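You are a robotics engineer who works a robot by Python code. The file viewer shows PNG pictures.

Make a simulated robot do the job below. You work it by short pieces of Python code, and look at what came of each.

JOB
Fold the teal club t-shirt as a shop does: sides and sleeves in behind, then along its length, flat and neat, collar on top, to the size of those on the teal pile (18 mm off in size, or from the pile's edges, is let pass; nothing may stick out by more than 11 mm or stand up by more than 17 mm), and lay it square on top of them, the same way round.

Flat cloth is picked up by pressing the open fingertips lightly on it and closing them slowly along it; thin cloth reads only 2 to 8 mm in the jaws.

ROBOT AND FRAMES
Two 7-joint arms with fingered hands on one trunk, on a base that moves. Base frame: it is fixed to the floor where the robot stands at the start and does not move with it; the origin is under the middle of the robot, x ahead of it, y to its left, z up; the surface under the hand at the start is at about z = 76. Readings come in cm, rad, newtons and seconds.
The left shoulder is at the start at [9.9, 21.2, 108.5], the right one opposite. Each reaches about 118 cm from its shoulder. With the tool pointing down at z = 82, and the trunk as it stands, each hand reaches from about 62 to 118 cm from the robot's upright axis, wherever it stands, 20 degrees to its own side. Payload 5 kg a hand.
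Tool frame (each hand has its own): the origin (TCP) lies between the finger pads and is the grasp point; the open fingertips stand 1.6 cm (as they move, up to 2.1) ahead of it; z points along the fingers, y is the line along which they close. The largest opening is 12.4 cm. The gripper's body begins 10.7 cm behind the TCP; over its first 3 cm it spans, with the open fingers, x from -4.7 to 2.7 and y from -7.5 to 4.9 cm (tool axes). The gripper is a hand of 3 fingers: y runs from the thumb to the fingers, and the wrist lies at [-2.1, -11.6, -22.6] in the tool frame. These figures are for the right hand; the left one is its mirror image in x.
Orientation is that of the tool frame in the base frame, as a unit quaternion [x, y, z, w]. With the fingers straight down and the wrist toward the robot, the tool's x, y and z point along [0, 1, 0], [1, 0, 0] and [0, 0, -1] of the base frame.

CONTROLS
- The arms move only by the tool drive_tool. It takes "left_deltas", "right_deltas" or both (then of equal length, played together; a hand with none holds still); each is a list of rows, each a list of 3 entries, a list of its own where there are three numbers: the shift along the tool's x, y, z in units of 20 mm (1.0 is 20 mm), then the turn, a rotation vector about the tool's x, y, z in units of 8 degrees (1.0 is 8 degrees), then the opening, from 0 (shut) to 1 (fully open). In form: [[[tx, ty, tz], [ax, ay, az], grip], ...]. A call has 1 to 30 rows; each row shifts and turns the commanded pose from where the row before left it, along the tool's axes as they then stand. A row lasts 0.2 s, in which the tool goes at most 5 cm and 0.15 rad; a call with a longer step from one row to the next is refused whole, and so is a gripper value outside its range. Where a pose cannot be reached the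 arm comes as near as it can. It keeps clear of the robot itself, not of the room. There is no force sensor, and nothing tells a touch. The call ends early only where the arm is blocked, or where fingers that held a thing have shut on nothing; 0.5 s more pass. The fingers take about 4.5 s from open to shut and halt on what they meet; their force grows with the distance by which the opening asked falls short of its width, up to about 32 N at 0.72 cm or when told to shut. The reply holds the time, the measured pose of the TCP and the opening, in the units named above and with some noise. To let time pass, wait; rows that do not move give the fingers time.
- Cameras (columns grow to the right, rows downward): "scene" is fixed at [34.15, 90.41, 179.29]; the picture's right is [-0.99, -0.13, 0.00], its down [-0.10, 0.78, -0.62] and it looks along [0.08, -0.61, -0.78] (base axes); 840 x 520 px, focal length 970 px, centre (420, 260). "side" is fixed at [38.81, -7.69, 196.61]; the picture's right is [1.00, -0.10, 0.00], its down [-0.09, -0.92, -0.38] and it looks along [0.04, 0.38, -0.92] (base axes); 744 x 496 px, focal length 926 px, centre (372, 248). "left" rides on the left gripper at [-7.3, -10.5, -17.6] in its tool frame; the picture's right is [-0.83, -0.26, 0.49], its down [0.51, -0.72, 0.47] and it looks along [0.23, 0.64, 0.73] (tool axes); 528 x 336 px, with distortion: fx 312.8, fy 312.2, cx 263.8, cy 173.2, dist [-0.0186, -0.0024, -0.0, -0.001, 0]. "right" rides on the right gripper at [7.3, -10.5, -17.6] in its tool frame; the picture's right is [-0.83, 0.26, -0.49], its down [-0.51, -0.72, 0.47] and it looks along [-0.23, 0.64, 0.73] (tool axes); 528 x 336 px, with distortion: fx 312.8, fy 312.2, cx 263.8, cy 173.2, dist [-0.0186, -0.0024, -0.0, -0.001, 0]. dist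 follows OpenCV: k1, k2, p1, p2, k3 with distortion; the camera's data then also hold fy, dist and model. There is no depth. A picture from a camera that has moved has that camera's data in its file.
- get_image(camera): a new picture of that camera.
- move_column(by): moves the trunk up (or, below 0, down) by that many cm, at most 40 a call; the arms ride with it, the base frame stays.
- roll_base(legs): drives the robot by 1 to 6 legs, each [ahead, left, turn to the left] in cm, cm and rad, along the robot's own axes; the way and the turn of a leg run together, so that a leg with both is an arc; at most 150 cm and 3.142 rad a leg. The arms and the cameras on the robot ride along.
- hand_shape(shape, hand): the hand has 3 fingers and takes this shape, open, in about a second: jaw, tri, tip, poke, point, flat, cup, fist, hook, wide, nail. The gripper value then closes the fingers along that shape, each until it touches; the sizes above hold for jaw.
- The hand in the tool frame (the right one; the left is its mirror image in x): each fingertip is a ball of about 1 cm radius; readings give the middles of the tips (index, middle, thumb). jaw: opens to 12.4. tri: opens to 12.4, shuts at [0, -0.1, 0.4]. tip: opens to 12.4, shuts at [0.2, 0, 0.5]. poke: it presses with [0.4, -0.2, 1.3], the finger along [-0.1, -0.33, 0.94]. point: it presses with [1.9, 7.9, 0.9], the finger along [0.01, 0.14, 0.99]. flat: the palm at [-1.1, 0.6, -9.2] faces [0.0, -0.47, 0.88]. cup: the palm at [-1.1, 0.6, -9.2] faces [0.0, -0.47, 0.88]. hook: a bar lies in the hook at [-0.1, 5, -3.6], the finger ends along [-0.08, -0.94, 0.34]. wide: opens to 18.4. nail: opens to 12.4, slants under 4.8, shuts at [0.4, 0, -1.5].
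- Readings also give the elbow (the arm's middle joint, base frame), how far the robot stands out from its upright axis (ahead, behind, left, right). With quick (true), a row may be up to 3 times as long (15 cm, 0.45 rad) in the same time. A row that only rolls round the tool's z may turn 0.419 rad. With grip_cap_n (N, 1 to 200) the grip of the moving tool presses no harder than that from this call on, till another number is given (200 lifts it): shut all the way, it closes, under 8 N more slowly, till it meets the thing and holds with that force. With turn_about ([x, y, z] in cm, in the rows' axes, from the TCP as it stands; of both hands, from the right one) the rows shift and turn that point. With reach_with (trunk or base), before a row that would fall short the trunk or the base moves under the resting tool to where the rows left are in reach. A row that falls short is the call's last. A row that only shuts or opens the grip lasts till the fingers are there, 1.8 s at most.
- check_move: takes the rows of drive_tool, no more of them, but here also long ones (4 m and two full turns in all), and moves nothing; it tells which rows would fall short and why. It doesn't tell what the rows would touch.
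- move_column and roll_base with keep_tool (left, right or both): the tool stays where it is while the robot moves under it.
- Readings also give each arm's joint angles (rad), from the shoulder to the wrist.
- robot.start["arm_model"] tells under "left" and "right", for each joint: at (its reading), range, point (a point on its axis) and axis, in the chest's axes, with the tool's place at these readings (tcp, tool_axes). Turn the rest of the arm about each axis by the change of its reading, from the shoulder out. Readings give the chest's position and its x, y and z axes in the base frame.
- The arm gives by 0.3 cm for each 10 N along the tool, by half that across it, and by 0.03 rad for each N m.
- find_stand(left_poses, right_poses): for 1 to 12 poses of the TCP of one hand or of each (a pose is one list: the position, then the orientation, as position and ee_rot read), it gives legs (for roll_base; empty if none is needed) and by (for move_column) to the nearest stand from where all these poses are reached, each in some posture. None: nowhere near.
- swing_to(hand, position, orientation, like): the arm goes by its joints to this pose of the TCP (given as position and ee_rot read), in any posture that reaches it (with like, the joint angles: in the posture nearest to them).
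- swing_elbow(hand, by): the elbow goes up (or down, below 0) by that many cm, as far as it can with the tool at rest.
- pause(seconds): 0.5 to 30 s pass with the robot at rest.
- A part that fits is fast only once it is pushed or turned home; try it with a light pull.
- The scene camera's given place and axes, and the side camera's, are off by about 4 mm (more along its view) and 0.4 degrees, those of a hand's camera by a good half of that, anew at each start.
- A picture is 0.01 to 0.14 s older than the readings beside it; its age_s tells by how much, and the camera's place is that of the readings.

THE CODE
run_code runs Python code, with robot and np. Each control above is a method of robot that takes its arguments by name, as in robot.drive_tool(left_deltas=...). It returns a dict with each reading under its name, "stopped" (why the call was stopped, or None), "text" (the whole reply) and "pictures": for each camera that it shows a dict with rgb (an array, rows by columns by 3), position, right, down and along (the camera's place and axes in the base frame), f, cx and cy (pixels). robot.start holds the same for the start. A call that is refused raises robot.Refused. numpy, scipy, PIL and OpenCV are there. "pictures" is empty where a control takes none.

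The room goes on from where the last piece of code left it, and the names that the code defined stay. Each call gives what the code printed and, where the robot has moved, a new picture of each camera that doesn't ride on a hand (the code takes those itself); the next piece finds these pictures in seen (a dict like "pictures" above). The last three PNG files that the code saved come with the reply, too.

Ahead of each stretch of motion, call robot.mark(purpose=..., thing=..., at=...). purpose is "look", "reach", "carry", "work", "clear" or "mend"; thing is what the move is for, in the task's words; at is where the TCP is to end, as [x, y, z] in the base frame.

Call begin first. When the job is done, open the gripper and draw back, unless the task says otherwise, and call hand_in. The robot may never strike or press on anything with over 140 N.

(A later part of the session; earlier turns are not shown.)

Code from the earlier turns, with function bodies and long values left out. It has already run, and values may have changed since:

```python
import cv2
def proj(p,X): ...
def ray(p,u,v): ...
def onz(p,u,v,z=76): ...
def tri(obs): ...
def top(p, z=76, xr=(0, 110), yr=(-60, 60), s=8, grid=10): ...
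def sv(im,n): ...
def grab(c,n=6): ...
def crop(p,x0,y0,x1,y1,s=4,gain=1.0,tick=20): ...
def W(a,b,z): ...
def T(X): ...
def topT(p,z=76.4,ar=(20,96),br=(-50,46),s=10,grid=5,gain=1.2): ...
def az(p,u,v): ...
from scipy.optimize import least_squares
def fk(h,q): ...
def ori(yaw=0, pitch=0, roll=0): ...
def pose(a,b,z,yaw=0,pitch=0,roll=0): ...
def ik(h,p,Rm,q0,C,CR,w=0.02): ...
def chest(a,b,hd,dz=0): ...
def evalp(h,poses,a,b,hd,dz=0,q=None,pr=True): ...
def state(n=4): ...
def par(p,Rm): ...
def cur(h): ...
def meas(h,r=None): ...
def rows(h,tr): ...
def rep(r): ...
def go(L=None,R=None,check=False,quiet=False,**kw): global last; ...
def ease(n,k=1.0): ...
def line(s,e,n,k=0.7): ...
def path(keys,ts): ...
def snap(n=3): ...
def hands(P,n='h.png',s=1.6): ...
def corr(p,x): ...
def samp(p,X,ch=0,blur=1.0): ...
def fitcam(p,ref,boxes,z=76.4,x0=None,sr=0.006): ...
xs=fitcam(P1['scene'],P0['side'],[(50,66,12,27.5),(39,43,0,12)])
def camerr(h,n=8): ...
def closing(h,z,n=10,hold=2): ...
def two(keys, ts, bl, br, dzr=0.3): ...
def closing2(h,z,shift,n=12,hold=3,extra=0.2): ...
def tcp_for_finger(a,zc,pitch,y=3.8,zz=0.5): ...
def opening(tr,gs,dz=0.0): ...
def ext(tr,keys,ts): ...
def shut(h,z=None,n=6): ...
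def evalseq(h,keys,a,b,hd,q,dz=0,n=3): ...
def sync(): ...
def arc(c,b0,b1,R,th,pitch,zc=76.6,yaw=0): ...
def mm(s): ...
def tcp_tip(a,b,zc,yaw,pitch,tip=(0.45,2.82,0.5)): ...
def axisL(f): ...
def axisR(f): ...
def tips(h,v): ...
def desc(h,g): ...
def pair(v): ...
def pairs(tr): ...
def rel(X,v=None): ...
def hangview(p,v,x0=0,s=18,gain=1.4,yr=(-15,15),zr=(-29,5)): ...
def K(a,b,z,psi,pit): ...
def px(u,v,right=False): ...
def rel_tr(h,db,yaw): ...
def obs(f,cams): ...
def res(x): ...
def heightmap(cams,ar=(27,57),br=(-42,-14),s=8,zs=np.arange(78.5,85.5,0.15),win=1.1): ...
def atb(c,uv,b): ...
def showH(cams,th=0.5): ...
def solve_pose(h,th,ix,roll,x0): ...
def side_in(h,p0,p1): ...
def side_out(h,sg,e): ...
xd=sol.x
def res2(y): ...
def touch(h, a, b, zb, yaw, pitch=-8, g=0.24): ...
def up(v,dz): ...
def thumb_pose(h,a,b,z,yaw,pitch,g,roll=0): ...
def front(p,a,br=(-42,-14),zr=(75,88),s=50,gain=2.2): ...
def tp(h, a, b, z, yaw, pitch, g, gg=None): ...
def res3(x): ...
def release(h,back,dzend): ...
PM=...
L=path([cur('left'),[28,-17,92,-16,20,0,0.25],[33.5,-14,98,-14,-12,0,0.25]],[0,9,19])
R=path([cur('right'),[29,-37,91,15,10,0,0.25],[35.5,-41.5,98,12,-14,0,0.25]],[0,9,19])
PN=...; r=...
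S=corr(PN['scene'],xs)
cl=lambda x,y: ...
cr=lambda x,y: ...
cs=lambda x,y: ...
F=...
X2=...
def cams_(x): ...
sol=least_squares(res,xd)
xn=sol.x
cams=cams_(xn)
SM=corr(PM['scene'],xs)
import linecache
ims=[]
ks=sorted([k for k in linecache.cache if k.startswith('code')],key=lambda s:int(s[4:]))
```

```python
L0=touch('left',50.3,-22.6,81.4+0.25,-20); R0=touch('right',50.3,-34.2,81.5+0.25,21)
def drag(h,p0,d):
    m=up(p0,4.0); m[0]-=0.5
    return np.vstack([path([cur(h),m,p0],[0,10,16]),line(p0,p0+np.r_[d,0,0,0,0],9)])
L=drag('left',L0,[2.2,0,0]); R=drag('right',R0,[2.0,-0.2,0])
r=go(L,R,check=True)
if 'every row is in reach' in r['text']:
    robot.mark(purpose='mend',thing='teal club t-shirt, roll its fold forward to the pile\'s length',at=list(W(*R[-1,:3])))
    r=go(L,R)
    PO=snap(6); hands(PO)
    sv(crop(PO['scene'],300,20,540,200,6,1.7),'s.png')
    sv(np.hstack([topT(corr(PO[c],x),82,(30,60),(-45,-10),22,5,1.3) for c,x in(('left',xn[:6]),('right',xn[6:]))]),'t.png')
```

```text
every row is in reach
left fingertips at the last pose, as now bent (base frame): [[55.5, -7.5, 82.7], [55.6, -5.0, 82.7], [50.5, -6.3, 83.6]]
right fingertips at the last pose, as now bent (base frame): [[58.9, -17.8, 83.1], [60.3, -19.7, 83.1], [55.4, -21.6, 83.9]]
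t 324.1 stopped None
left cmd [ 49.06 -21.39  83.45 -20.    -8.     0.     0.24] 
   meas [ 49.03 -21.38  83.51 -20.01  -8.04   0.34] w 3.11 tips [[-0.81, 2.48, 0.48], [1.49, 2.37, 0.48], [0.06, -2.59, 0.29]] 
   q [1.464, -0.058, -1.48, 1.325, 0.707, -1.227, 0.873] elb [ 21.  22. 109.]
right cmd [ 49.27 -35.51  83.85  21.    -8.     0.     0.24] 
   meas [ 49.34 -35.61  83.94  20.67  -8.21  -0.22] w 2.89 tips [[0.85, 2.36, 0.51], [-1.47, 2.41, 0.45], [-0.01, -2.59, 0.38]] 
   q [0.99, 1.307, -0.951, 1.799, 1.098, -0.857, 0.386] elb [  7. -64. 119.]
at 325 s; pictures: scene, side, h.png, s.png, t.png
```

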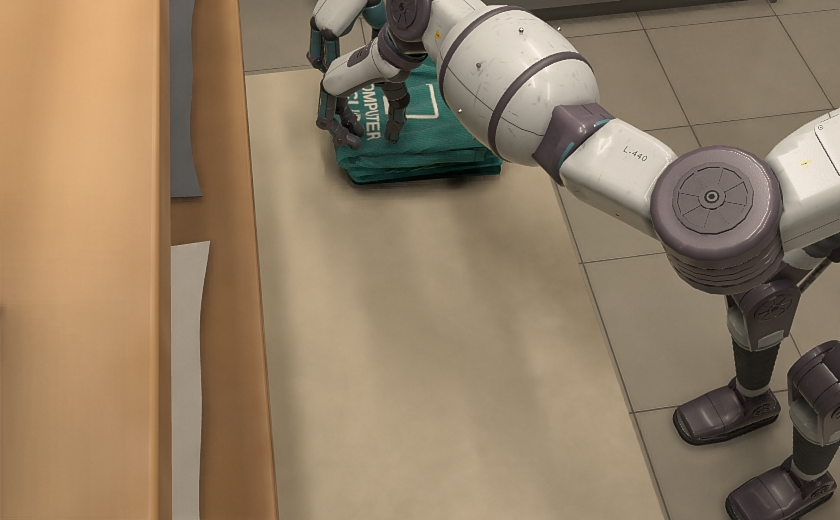

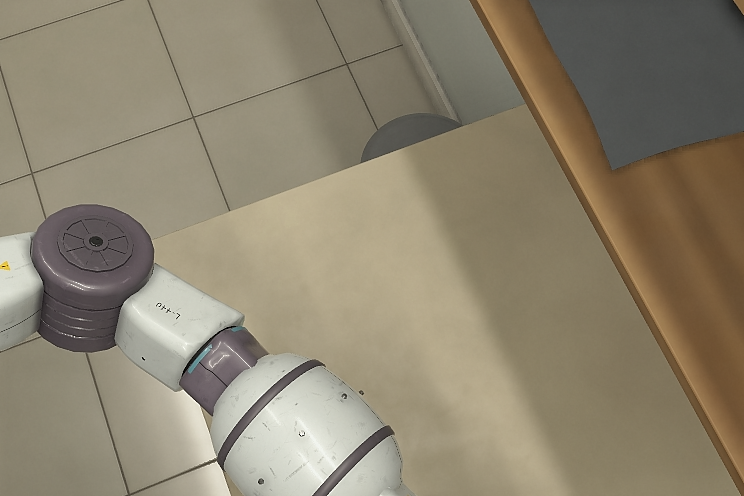

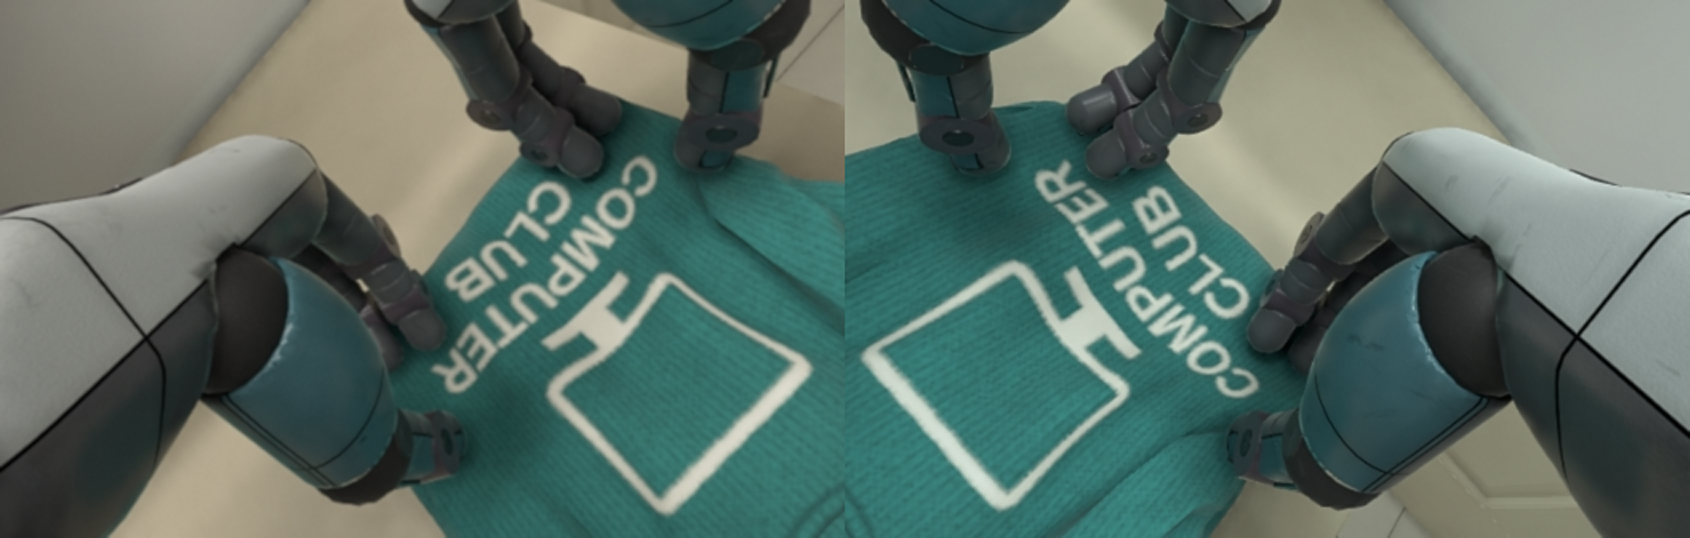

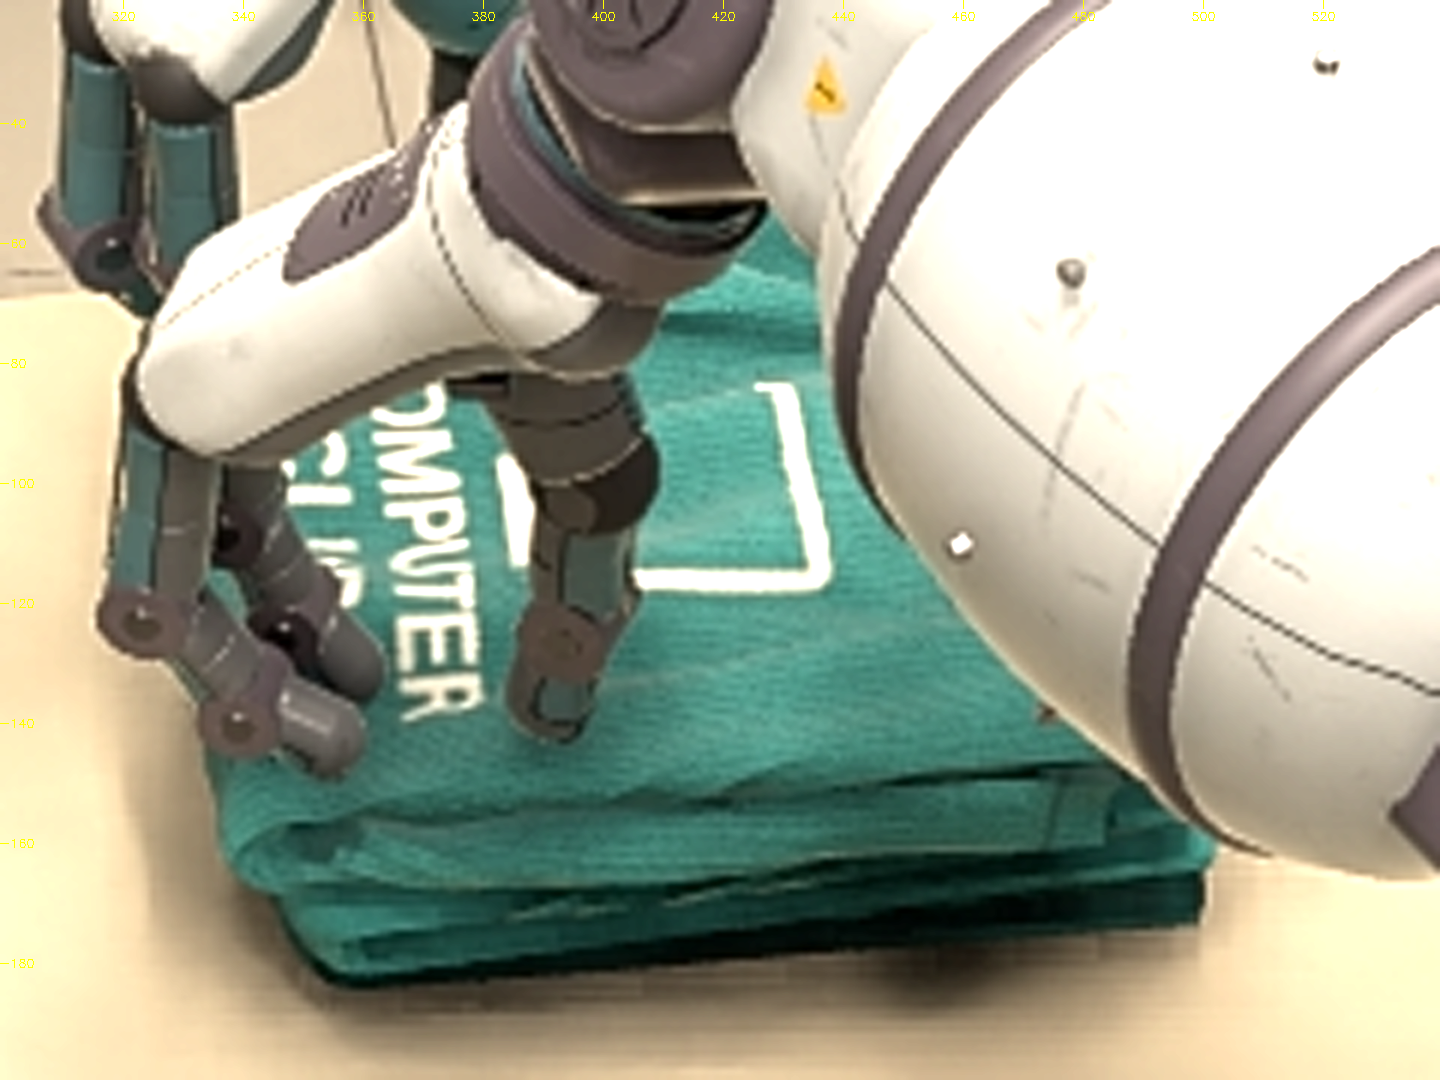

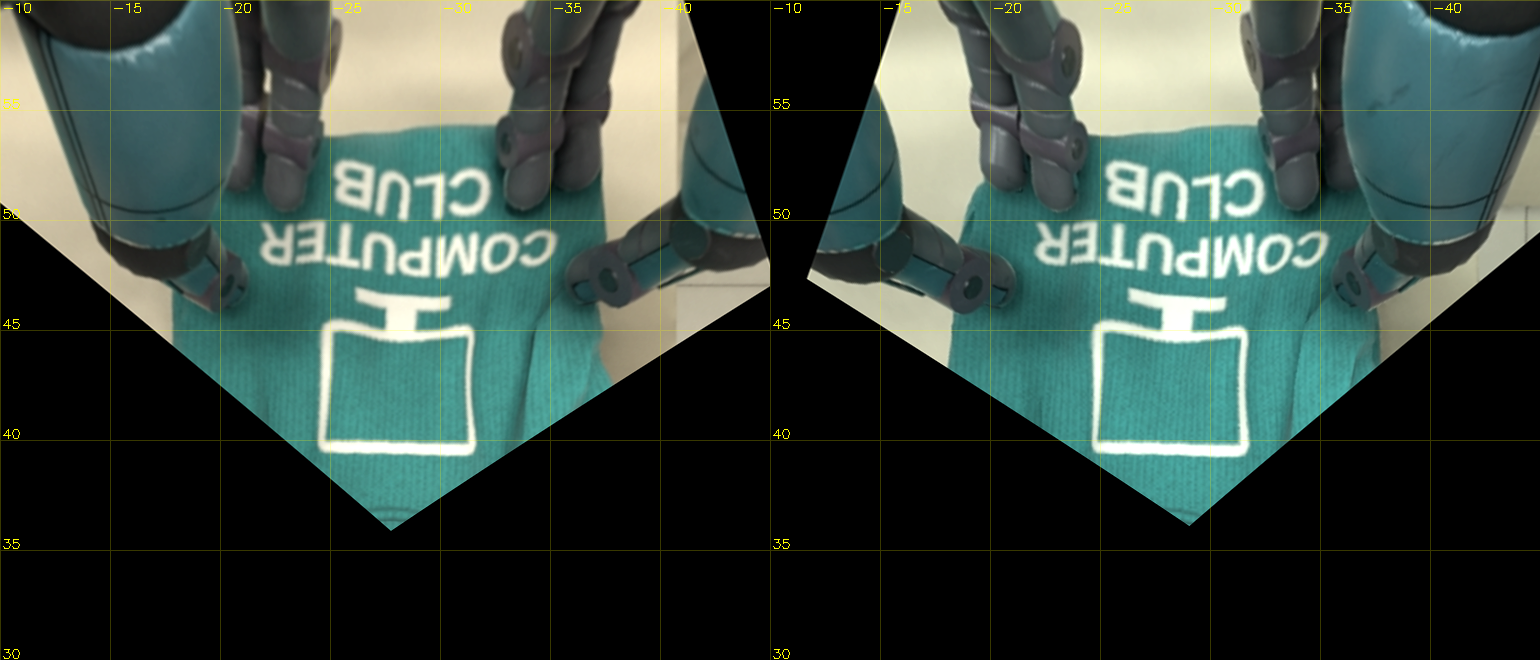

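```python
import linecache, inspect
print(cur('left'), cur('right'))
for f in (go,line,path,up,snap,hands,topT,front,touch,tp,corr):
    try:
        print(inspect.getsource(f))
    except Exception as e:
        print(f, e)
ks=[k for k in linecache.cache if k.startswith('code')]
ks.sort(key=lambda k:int(k[4:]) if k[4:].isdigit() else 0)
print(ks[-8:])
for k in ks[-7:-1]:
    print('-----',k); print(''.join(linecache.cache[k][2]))
```

```text
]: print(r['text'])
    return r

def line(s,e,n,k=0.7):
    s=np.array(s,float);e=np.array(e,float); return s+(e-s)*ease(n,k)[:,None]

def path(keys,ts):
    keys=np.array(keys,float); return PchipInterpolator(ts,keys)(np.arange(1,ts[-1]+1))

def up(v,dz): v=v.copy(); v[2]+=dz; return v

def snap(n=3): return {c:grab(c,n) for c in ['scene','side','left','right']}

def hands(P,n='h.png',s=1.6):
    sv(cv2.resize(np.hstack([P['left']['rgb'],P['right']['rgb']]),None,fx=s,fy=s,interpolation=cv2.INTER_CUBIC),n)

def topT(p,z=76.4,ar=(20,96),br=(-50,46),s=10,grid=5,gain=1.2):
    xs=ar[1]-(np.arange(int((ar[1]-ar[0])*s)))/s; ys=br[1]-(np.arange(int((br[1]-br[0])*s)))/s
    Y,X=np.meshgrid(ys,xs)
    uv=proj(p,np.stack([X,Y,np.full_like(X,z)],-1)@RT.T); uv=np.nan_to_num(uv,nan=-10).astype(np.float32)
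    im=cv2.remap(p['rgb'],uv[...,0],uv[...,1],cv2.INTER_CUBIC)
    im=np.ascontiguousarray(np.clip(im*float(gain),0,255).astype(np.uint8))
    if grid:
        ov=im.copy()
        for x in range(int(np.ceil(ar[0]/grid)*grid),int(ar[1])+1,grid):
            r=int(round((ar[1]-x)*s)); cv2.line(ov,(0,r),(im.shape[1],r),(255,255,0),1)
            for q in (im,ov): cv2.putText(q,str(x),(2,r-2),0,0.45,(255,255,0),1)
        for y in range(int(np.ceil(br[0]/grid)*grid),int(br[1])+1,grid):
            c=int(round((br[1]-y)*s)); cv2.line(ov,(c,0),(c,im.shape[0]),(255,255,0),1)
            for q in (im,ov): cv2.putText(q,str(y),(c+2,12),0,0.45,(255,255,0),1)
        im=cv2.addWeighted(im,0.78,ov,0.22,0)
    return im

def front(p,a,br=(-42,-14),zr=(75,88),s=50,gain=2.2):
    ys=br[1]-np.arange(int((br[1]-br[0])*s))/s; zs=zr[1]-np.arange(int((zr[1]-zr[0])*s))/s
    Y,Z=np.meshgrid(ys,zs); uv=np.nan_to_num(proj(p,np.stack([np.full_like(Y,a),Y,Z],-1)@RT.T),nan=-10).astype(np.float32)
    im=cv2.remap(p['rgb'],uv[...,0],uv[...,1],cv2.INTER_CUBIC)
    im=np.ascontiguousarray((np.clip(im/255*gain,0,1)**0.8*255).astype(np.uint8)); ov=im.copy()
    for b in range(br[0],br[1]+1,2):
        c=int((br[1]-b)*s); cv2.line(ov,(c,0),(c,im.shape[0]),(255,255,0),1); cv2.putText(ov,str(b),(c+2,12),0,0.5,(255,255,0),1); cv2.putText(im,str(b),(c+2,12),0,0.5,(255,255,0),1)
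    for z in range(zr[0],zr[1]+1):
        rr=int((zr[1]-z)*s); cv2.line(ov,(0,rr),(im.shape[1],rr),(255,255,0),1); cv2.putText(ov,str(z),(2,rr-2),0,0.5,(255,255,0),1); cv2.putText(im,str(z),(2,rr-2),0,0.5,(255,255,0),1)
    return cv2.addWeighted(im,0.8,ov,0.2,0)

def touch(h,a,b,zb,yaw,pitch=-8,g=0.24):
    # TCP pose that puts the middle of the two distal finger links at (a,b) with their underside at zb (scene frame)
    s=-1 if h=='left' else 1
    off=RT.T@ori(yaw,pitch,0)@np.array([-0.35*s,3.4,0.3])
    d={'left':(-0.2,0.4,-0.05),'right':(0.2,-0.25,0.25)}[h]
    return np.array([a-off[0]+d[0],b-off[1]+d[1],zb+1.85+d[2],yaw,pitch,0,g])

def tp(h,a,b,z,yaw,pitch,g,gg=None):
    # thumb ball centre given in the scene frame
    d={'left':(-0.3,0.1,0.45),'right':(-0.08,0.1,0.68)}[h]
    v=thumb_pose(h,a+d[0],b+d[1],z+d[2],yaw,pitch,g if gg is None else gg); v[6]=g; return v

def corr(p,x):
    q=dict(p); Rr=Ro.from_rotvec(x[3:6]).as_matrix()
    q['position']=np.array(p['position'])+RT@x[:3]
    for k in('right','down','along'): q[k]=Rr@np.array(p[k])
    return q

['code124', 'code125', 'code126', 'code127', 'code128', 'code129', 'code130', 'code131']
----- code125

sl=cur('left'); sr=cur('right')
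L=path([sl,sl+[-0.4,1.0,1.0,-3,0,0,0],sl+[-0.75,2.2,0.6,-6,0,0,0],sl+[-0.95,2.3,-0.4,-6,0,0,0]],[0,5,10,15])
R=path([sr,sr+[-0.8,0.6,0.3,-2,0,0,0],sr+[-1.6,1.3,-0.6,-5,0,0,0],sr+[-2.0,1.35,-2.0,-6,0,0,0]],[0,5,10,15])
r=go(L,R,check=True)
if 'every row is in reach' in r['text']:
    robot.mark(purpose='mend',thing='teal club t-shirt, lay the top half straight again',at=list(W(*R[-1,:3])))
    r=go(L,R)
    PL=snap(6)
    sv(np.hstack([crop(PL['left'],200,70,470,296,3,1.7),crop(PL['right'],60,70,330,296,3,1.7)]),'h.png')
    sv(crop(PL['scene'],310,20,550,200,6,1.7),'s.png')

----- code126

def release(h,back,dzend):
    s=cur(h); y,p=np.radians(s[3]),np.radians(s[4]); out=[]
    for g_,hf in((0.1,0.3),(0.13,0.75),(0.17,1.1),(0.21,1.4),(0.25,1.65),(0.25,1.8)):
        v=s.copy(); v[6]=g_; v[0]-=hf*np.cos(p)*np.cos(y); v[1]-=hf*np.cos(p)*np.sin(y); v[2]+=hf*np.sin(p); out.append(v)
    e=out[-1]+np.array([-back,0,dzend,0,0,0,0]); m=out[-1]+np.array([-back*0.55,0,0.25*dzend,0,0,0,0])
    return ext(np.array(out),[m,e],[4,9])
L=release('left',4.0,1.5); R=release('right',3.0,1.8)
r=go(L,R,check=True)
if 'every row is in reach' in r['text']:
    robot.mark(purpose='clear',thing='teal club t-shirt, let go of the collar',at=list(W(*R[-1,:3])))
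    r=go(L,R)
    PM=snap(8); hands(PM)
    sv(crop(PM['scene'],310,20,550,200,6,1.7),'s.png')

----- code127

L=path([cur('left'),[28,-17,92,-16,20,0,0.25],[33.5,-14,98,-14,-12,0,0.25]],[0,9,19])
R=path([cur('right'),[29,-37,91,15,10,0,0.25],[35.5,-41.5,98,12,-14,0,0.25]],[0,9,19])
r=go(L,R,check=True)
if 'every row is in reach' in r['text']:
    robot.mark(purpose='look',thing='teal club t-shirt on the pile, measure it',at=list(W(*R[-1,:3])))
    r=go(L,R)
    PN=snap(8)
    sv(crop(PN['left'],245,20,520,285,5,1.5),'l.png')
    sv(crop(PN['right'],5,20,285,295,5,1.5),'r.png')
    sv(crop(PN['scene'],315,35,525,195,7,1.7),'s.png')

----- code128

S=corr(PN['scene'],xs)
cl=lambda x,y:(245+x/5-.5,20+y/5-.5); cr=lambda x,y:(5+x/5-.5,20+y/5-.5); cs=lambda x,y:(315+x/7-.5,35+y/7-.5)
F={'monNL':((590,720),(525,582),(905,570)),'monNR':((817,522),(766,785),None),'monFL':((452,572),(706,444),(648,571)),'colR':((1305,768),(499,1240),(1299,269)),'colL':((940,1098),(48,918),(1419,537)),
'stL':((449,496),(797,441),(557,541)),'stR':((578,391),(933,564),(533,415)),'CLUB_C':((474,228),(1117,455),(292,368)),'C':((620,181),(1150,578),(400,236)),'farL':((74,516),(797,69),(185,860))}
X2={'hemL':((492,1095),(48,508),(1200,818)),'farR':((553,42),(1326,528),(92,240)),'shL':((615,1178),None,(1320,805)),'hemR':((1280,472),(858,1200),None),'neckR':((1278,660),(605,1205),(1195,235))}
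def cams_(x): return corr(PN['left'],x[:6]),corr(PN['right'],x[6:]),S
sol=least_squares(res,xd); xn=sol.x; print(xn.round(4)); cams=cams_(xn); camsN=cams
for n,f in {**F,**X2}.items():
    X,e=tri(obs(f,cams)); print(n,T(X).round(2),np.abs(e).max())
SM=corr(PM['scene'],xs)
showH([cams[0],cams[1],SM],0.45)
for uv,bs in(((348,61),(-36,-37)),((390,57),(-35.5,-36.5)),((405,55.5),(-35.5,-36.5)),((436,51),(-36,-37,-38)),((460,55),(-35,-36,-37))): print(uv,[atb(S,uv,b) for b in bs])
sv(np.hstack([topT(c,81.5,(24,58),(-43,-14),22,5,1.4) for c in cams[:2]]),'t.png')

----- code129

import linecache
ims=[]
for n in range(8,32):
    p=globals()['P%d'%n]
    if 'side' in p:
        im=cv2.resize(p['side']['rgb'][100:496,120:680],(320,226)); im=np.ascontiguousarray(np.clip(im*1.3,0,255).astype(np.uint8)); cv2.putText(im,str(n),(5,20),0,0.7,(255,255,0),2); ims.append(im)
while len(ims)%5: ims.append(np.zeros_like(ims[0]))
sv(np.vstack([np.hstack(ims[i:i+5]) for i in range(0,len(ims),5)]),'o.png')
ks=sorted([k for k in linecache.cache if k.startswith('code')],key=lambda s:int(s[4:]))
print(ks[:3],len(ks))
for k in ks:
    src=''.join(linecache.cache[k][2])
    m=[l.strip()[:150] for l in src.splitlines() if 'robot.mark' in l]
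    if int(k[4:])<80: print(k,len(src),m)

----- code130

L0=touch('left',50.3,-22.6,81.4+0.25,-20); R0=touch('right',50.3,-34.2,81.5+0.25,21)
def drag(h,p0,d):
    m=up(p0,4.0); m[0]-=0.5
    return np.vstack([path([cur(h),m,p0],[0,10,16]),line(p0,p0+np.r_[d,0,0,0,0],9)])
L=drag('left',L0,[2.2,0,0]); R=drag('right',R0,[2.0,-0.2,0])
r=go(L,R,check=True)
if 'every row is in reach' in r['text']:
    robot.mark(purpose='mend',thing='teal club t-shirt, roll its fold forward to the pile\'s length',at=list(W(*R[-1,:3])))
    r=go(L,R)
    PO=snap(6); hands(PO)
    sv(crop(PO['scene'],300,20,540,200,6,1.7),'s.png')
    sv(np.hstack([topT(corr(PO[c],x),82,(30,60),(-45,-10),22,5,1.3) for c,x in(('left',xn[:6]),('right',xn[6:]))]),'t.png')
at 325 s; pictures: none, as the robot has not moved
```

```python
PO=snap(8); hands(PO)
sv(crop(PO['scene'],300,20,540,200,6,1.7),'s.png')
sv(np.hstack([topT(corr(PO[c],x),82,(30,60),(-45,-10),22,5,1.3) for c,x in(('left',xn[:6]),('right',xn[6:]))]),'t.png')
print(cur('left'),cur('right'))
```

```text
[ 49.0556651  -21.39162089  83.45       -20.          -8.           0.           0.24      ] [ 49.27026739 -35.51487744  83.85        21.          -8.           0.           0.24      ]
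at 330 s; pictures: h.png, s.png, t.png
```

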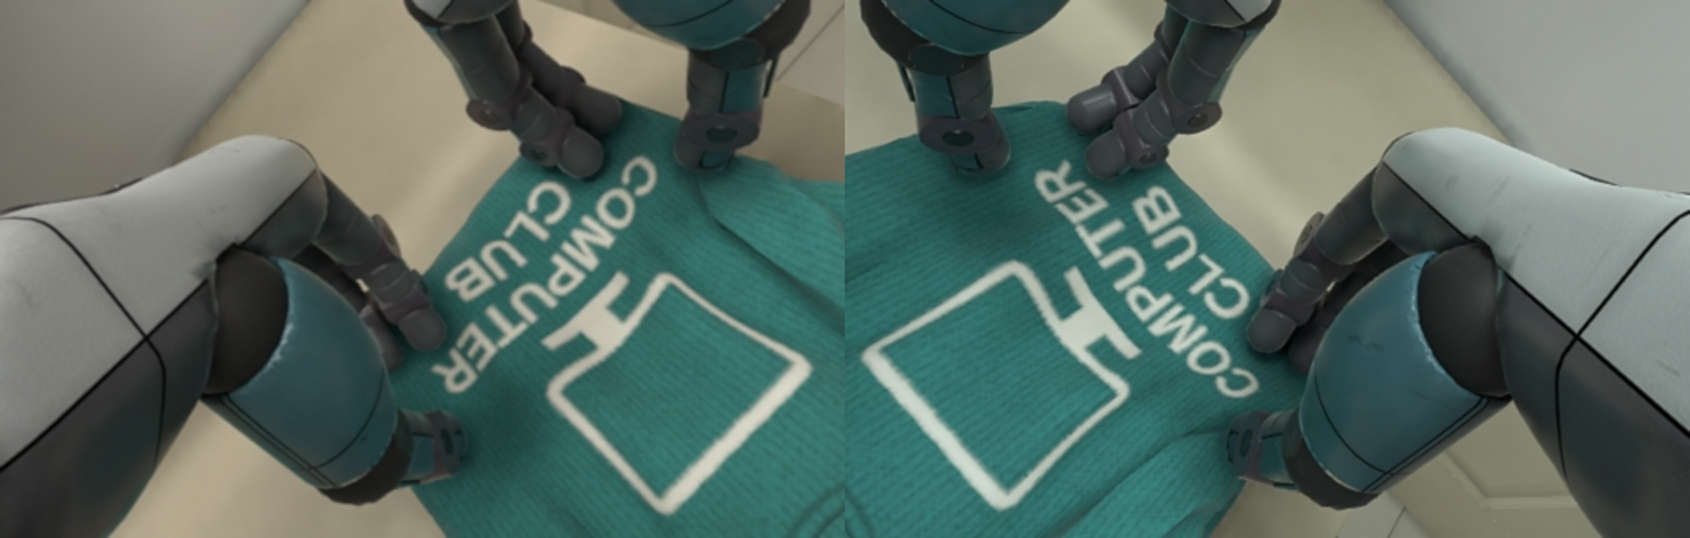

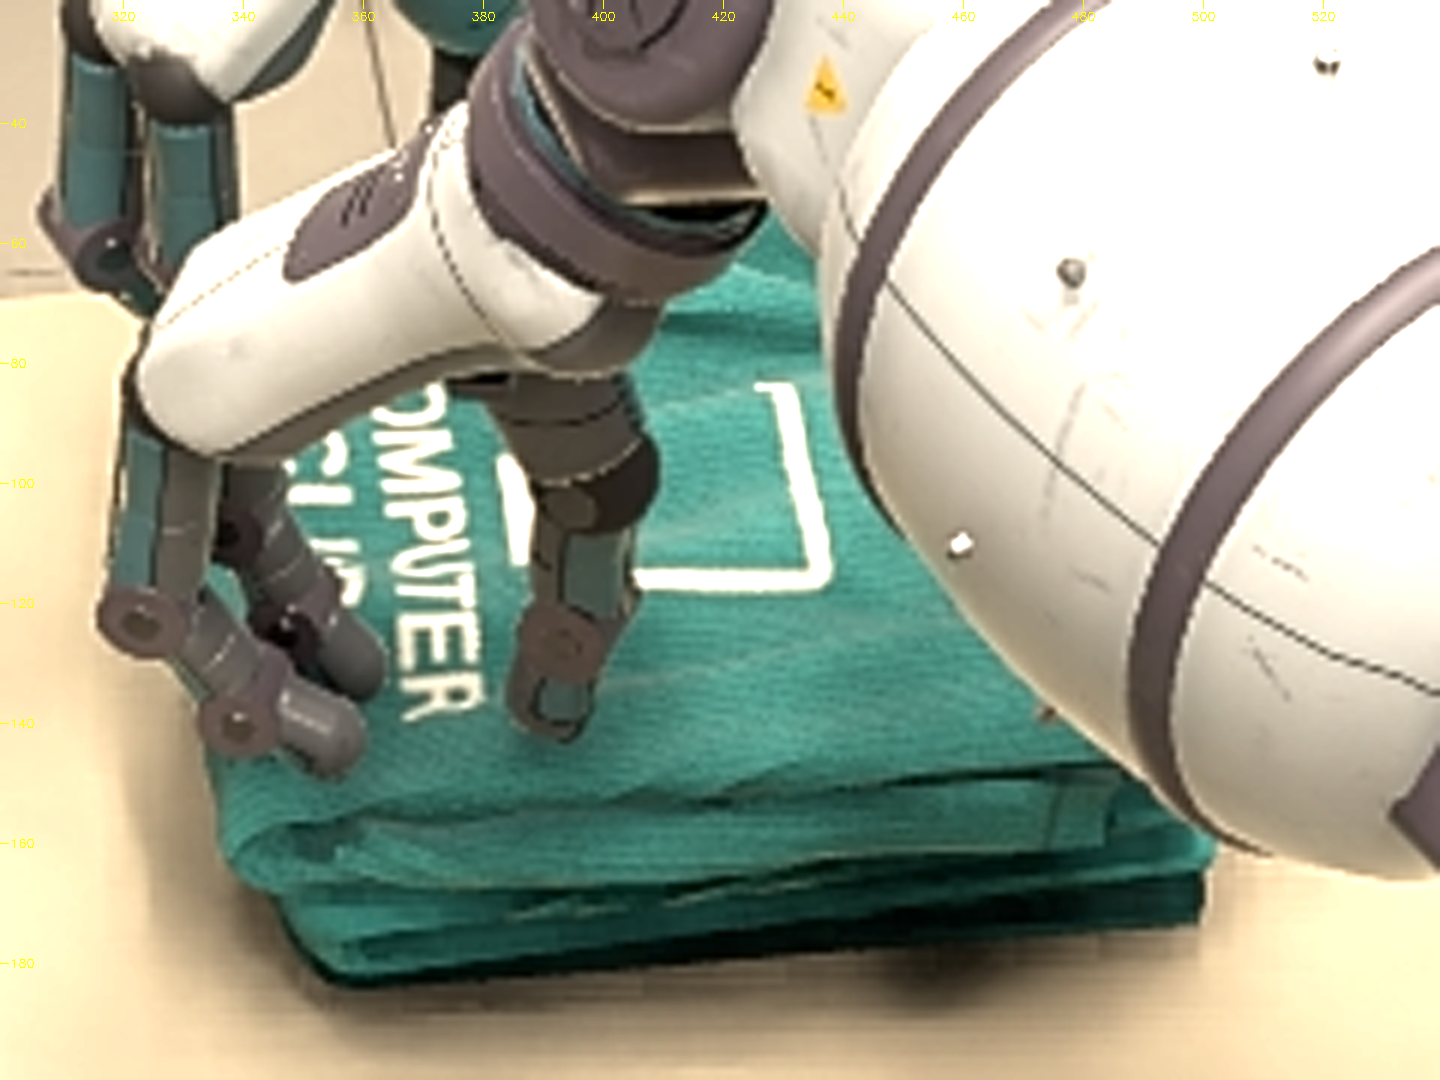

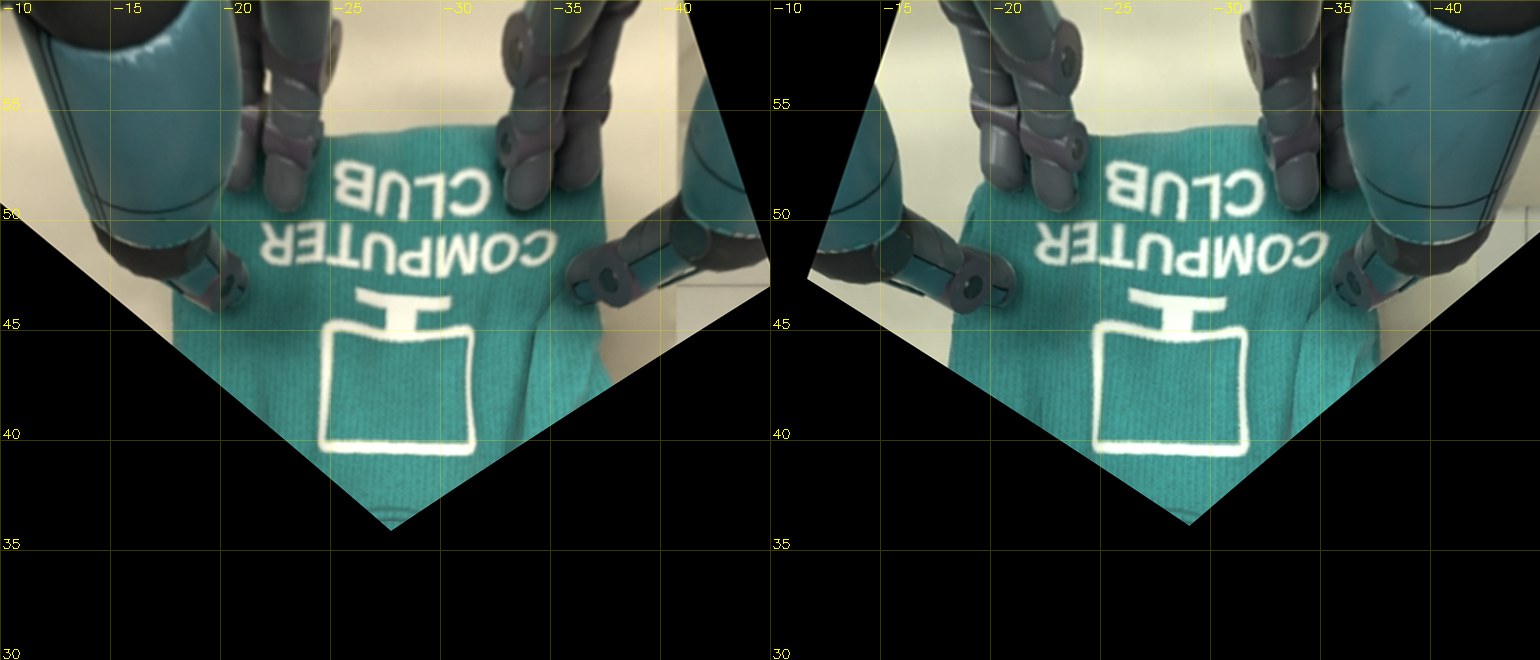

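```python
sl=cur('left'); sr=cur('right')
L=path([sl,up(sl,1.5),up(sl,5)+[-1,0.5,0,0,0,0,0],[33.5,-14,98,-14,-12,0,0.25]],[0,3,7,19])
R=path([sr,up(sr,1.5),up(sr,5)+[-1,-0.5,0,0,0,0,0],[35.5,-41.5,98,12,-14,0,0.25]],[0,3,7,19])
r=go(L,R,check=True)
if 'every row is in reach' in r['text']:
    robot.mark(purpose='clear',thing='teal club t-shirt on the pile',at=list(W(*R[-1,:3])))
    r=go(L,R)
    PP=snap(8)
    sv(crop(PP['left'],245,20,520,285,5,1.5),'l.png')
    sv(crop(PP['right'],5,20,285,295,5,1.5),'r.png')
    sv(crop(PP['scene'],315,35,525,195,7,1.7),'s.png')
```

```text
every row is in reach
left fingertips at the last pose, as now bent (base frame): [[38.4, -4.7, 97.1], [38.3, -2.3, 97.1], [33.5, -4.0, 98.3]]
right fingertips at the last pose, as now bent (base frame): [[47.5, -27.8, 97.0], [48.6, -29.9, 97.0], [43.6, -30.9, 98.3]]
t 338.2 stopped None
left cmd [ 33.5  -14.    98.   -14.   -12.    -0.     0.25] 
   meas [ 33.45 -14.15  98.11 -13.93 -12.02  -0.03] w 3.15 tips [[-0.9, 2.44, 0.48], [1.58, 2.5, 0.55], [0.06, -2.59, 0.29]] 
   q [1.599, 0.154, -1.435, 1.929, 0.871, -1.618, 1.227] elb [ 22.  33. 115.]
right cmd [ 35.5  -41.5   98.    12.   -14.    -0.     0.25] 
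   meas [ 35.51 -41.48  98.11  11.98 -14.05  -0.18] w 3.02 tips [[0.75, 2.56, 0.45], [-1.5, 2.55, 0.44], [-0.01, -2.59, 0.38]] 
   q [0.984, 1.74, -0.902, 2.159, 1.307, -0.925, 0.578] elb [ -5. -68. 136.]
at 338 s; pictures: scene, side, l.png, r.png, s.png
```

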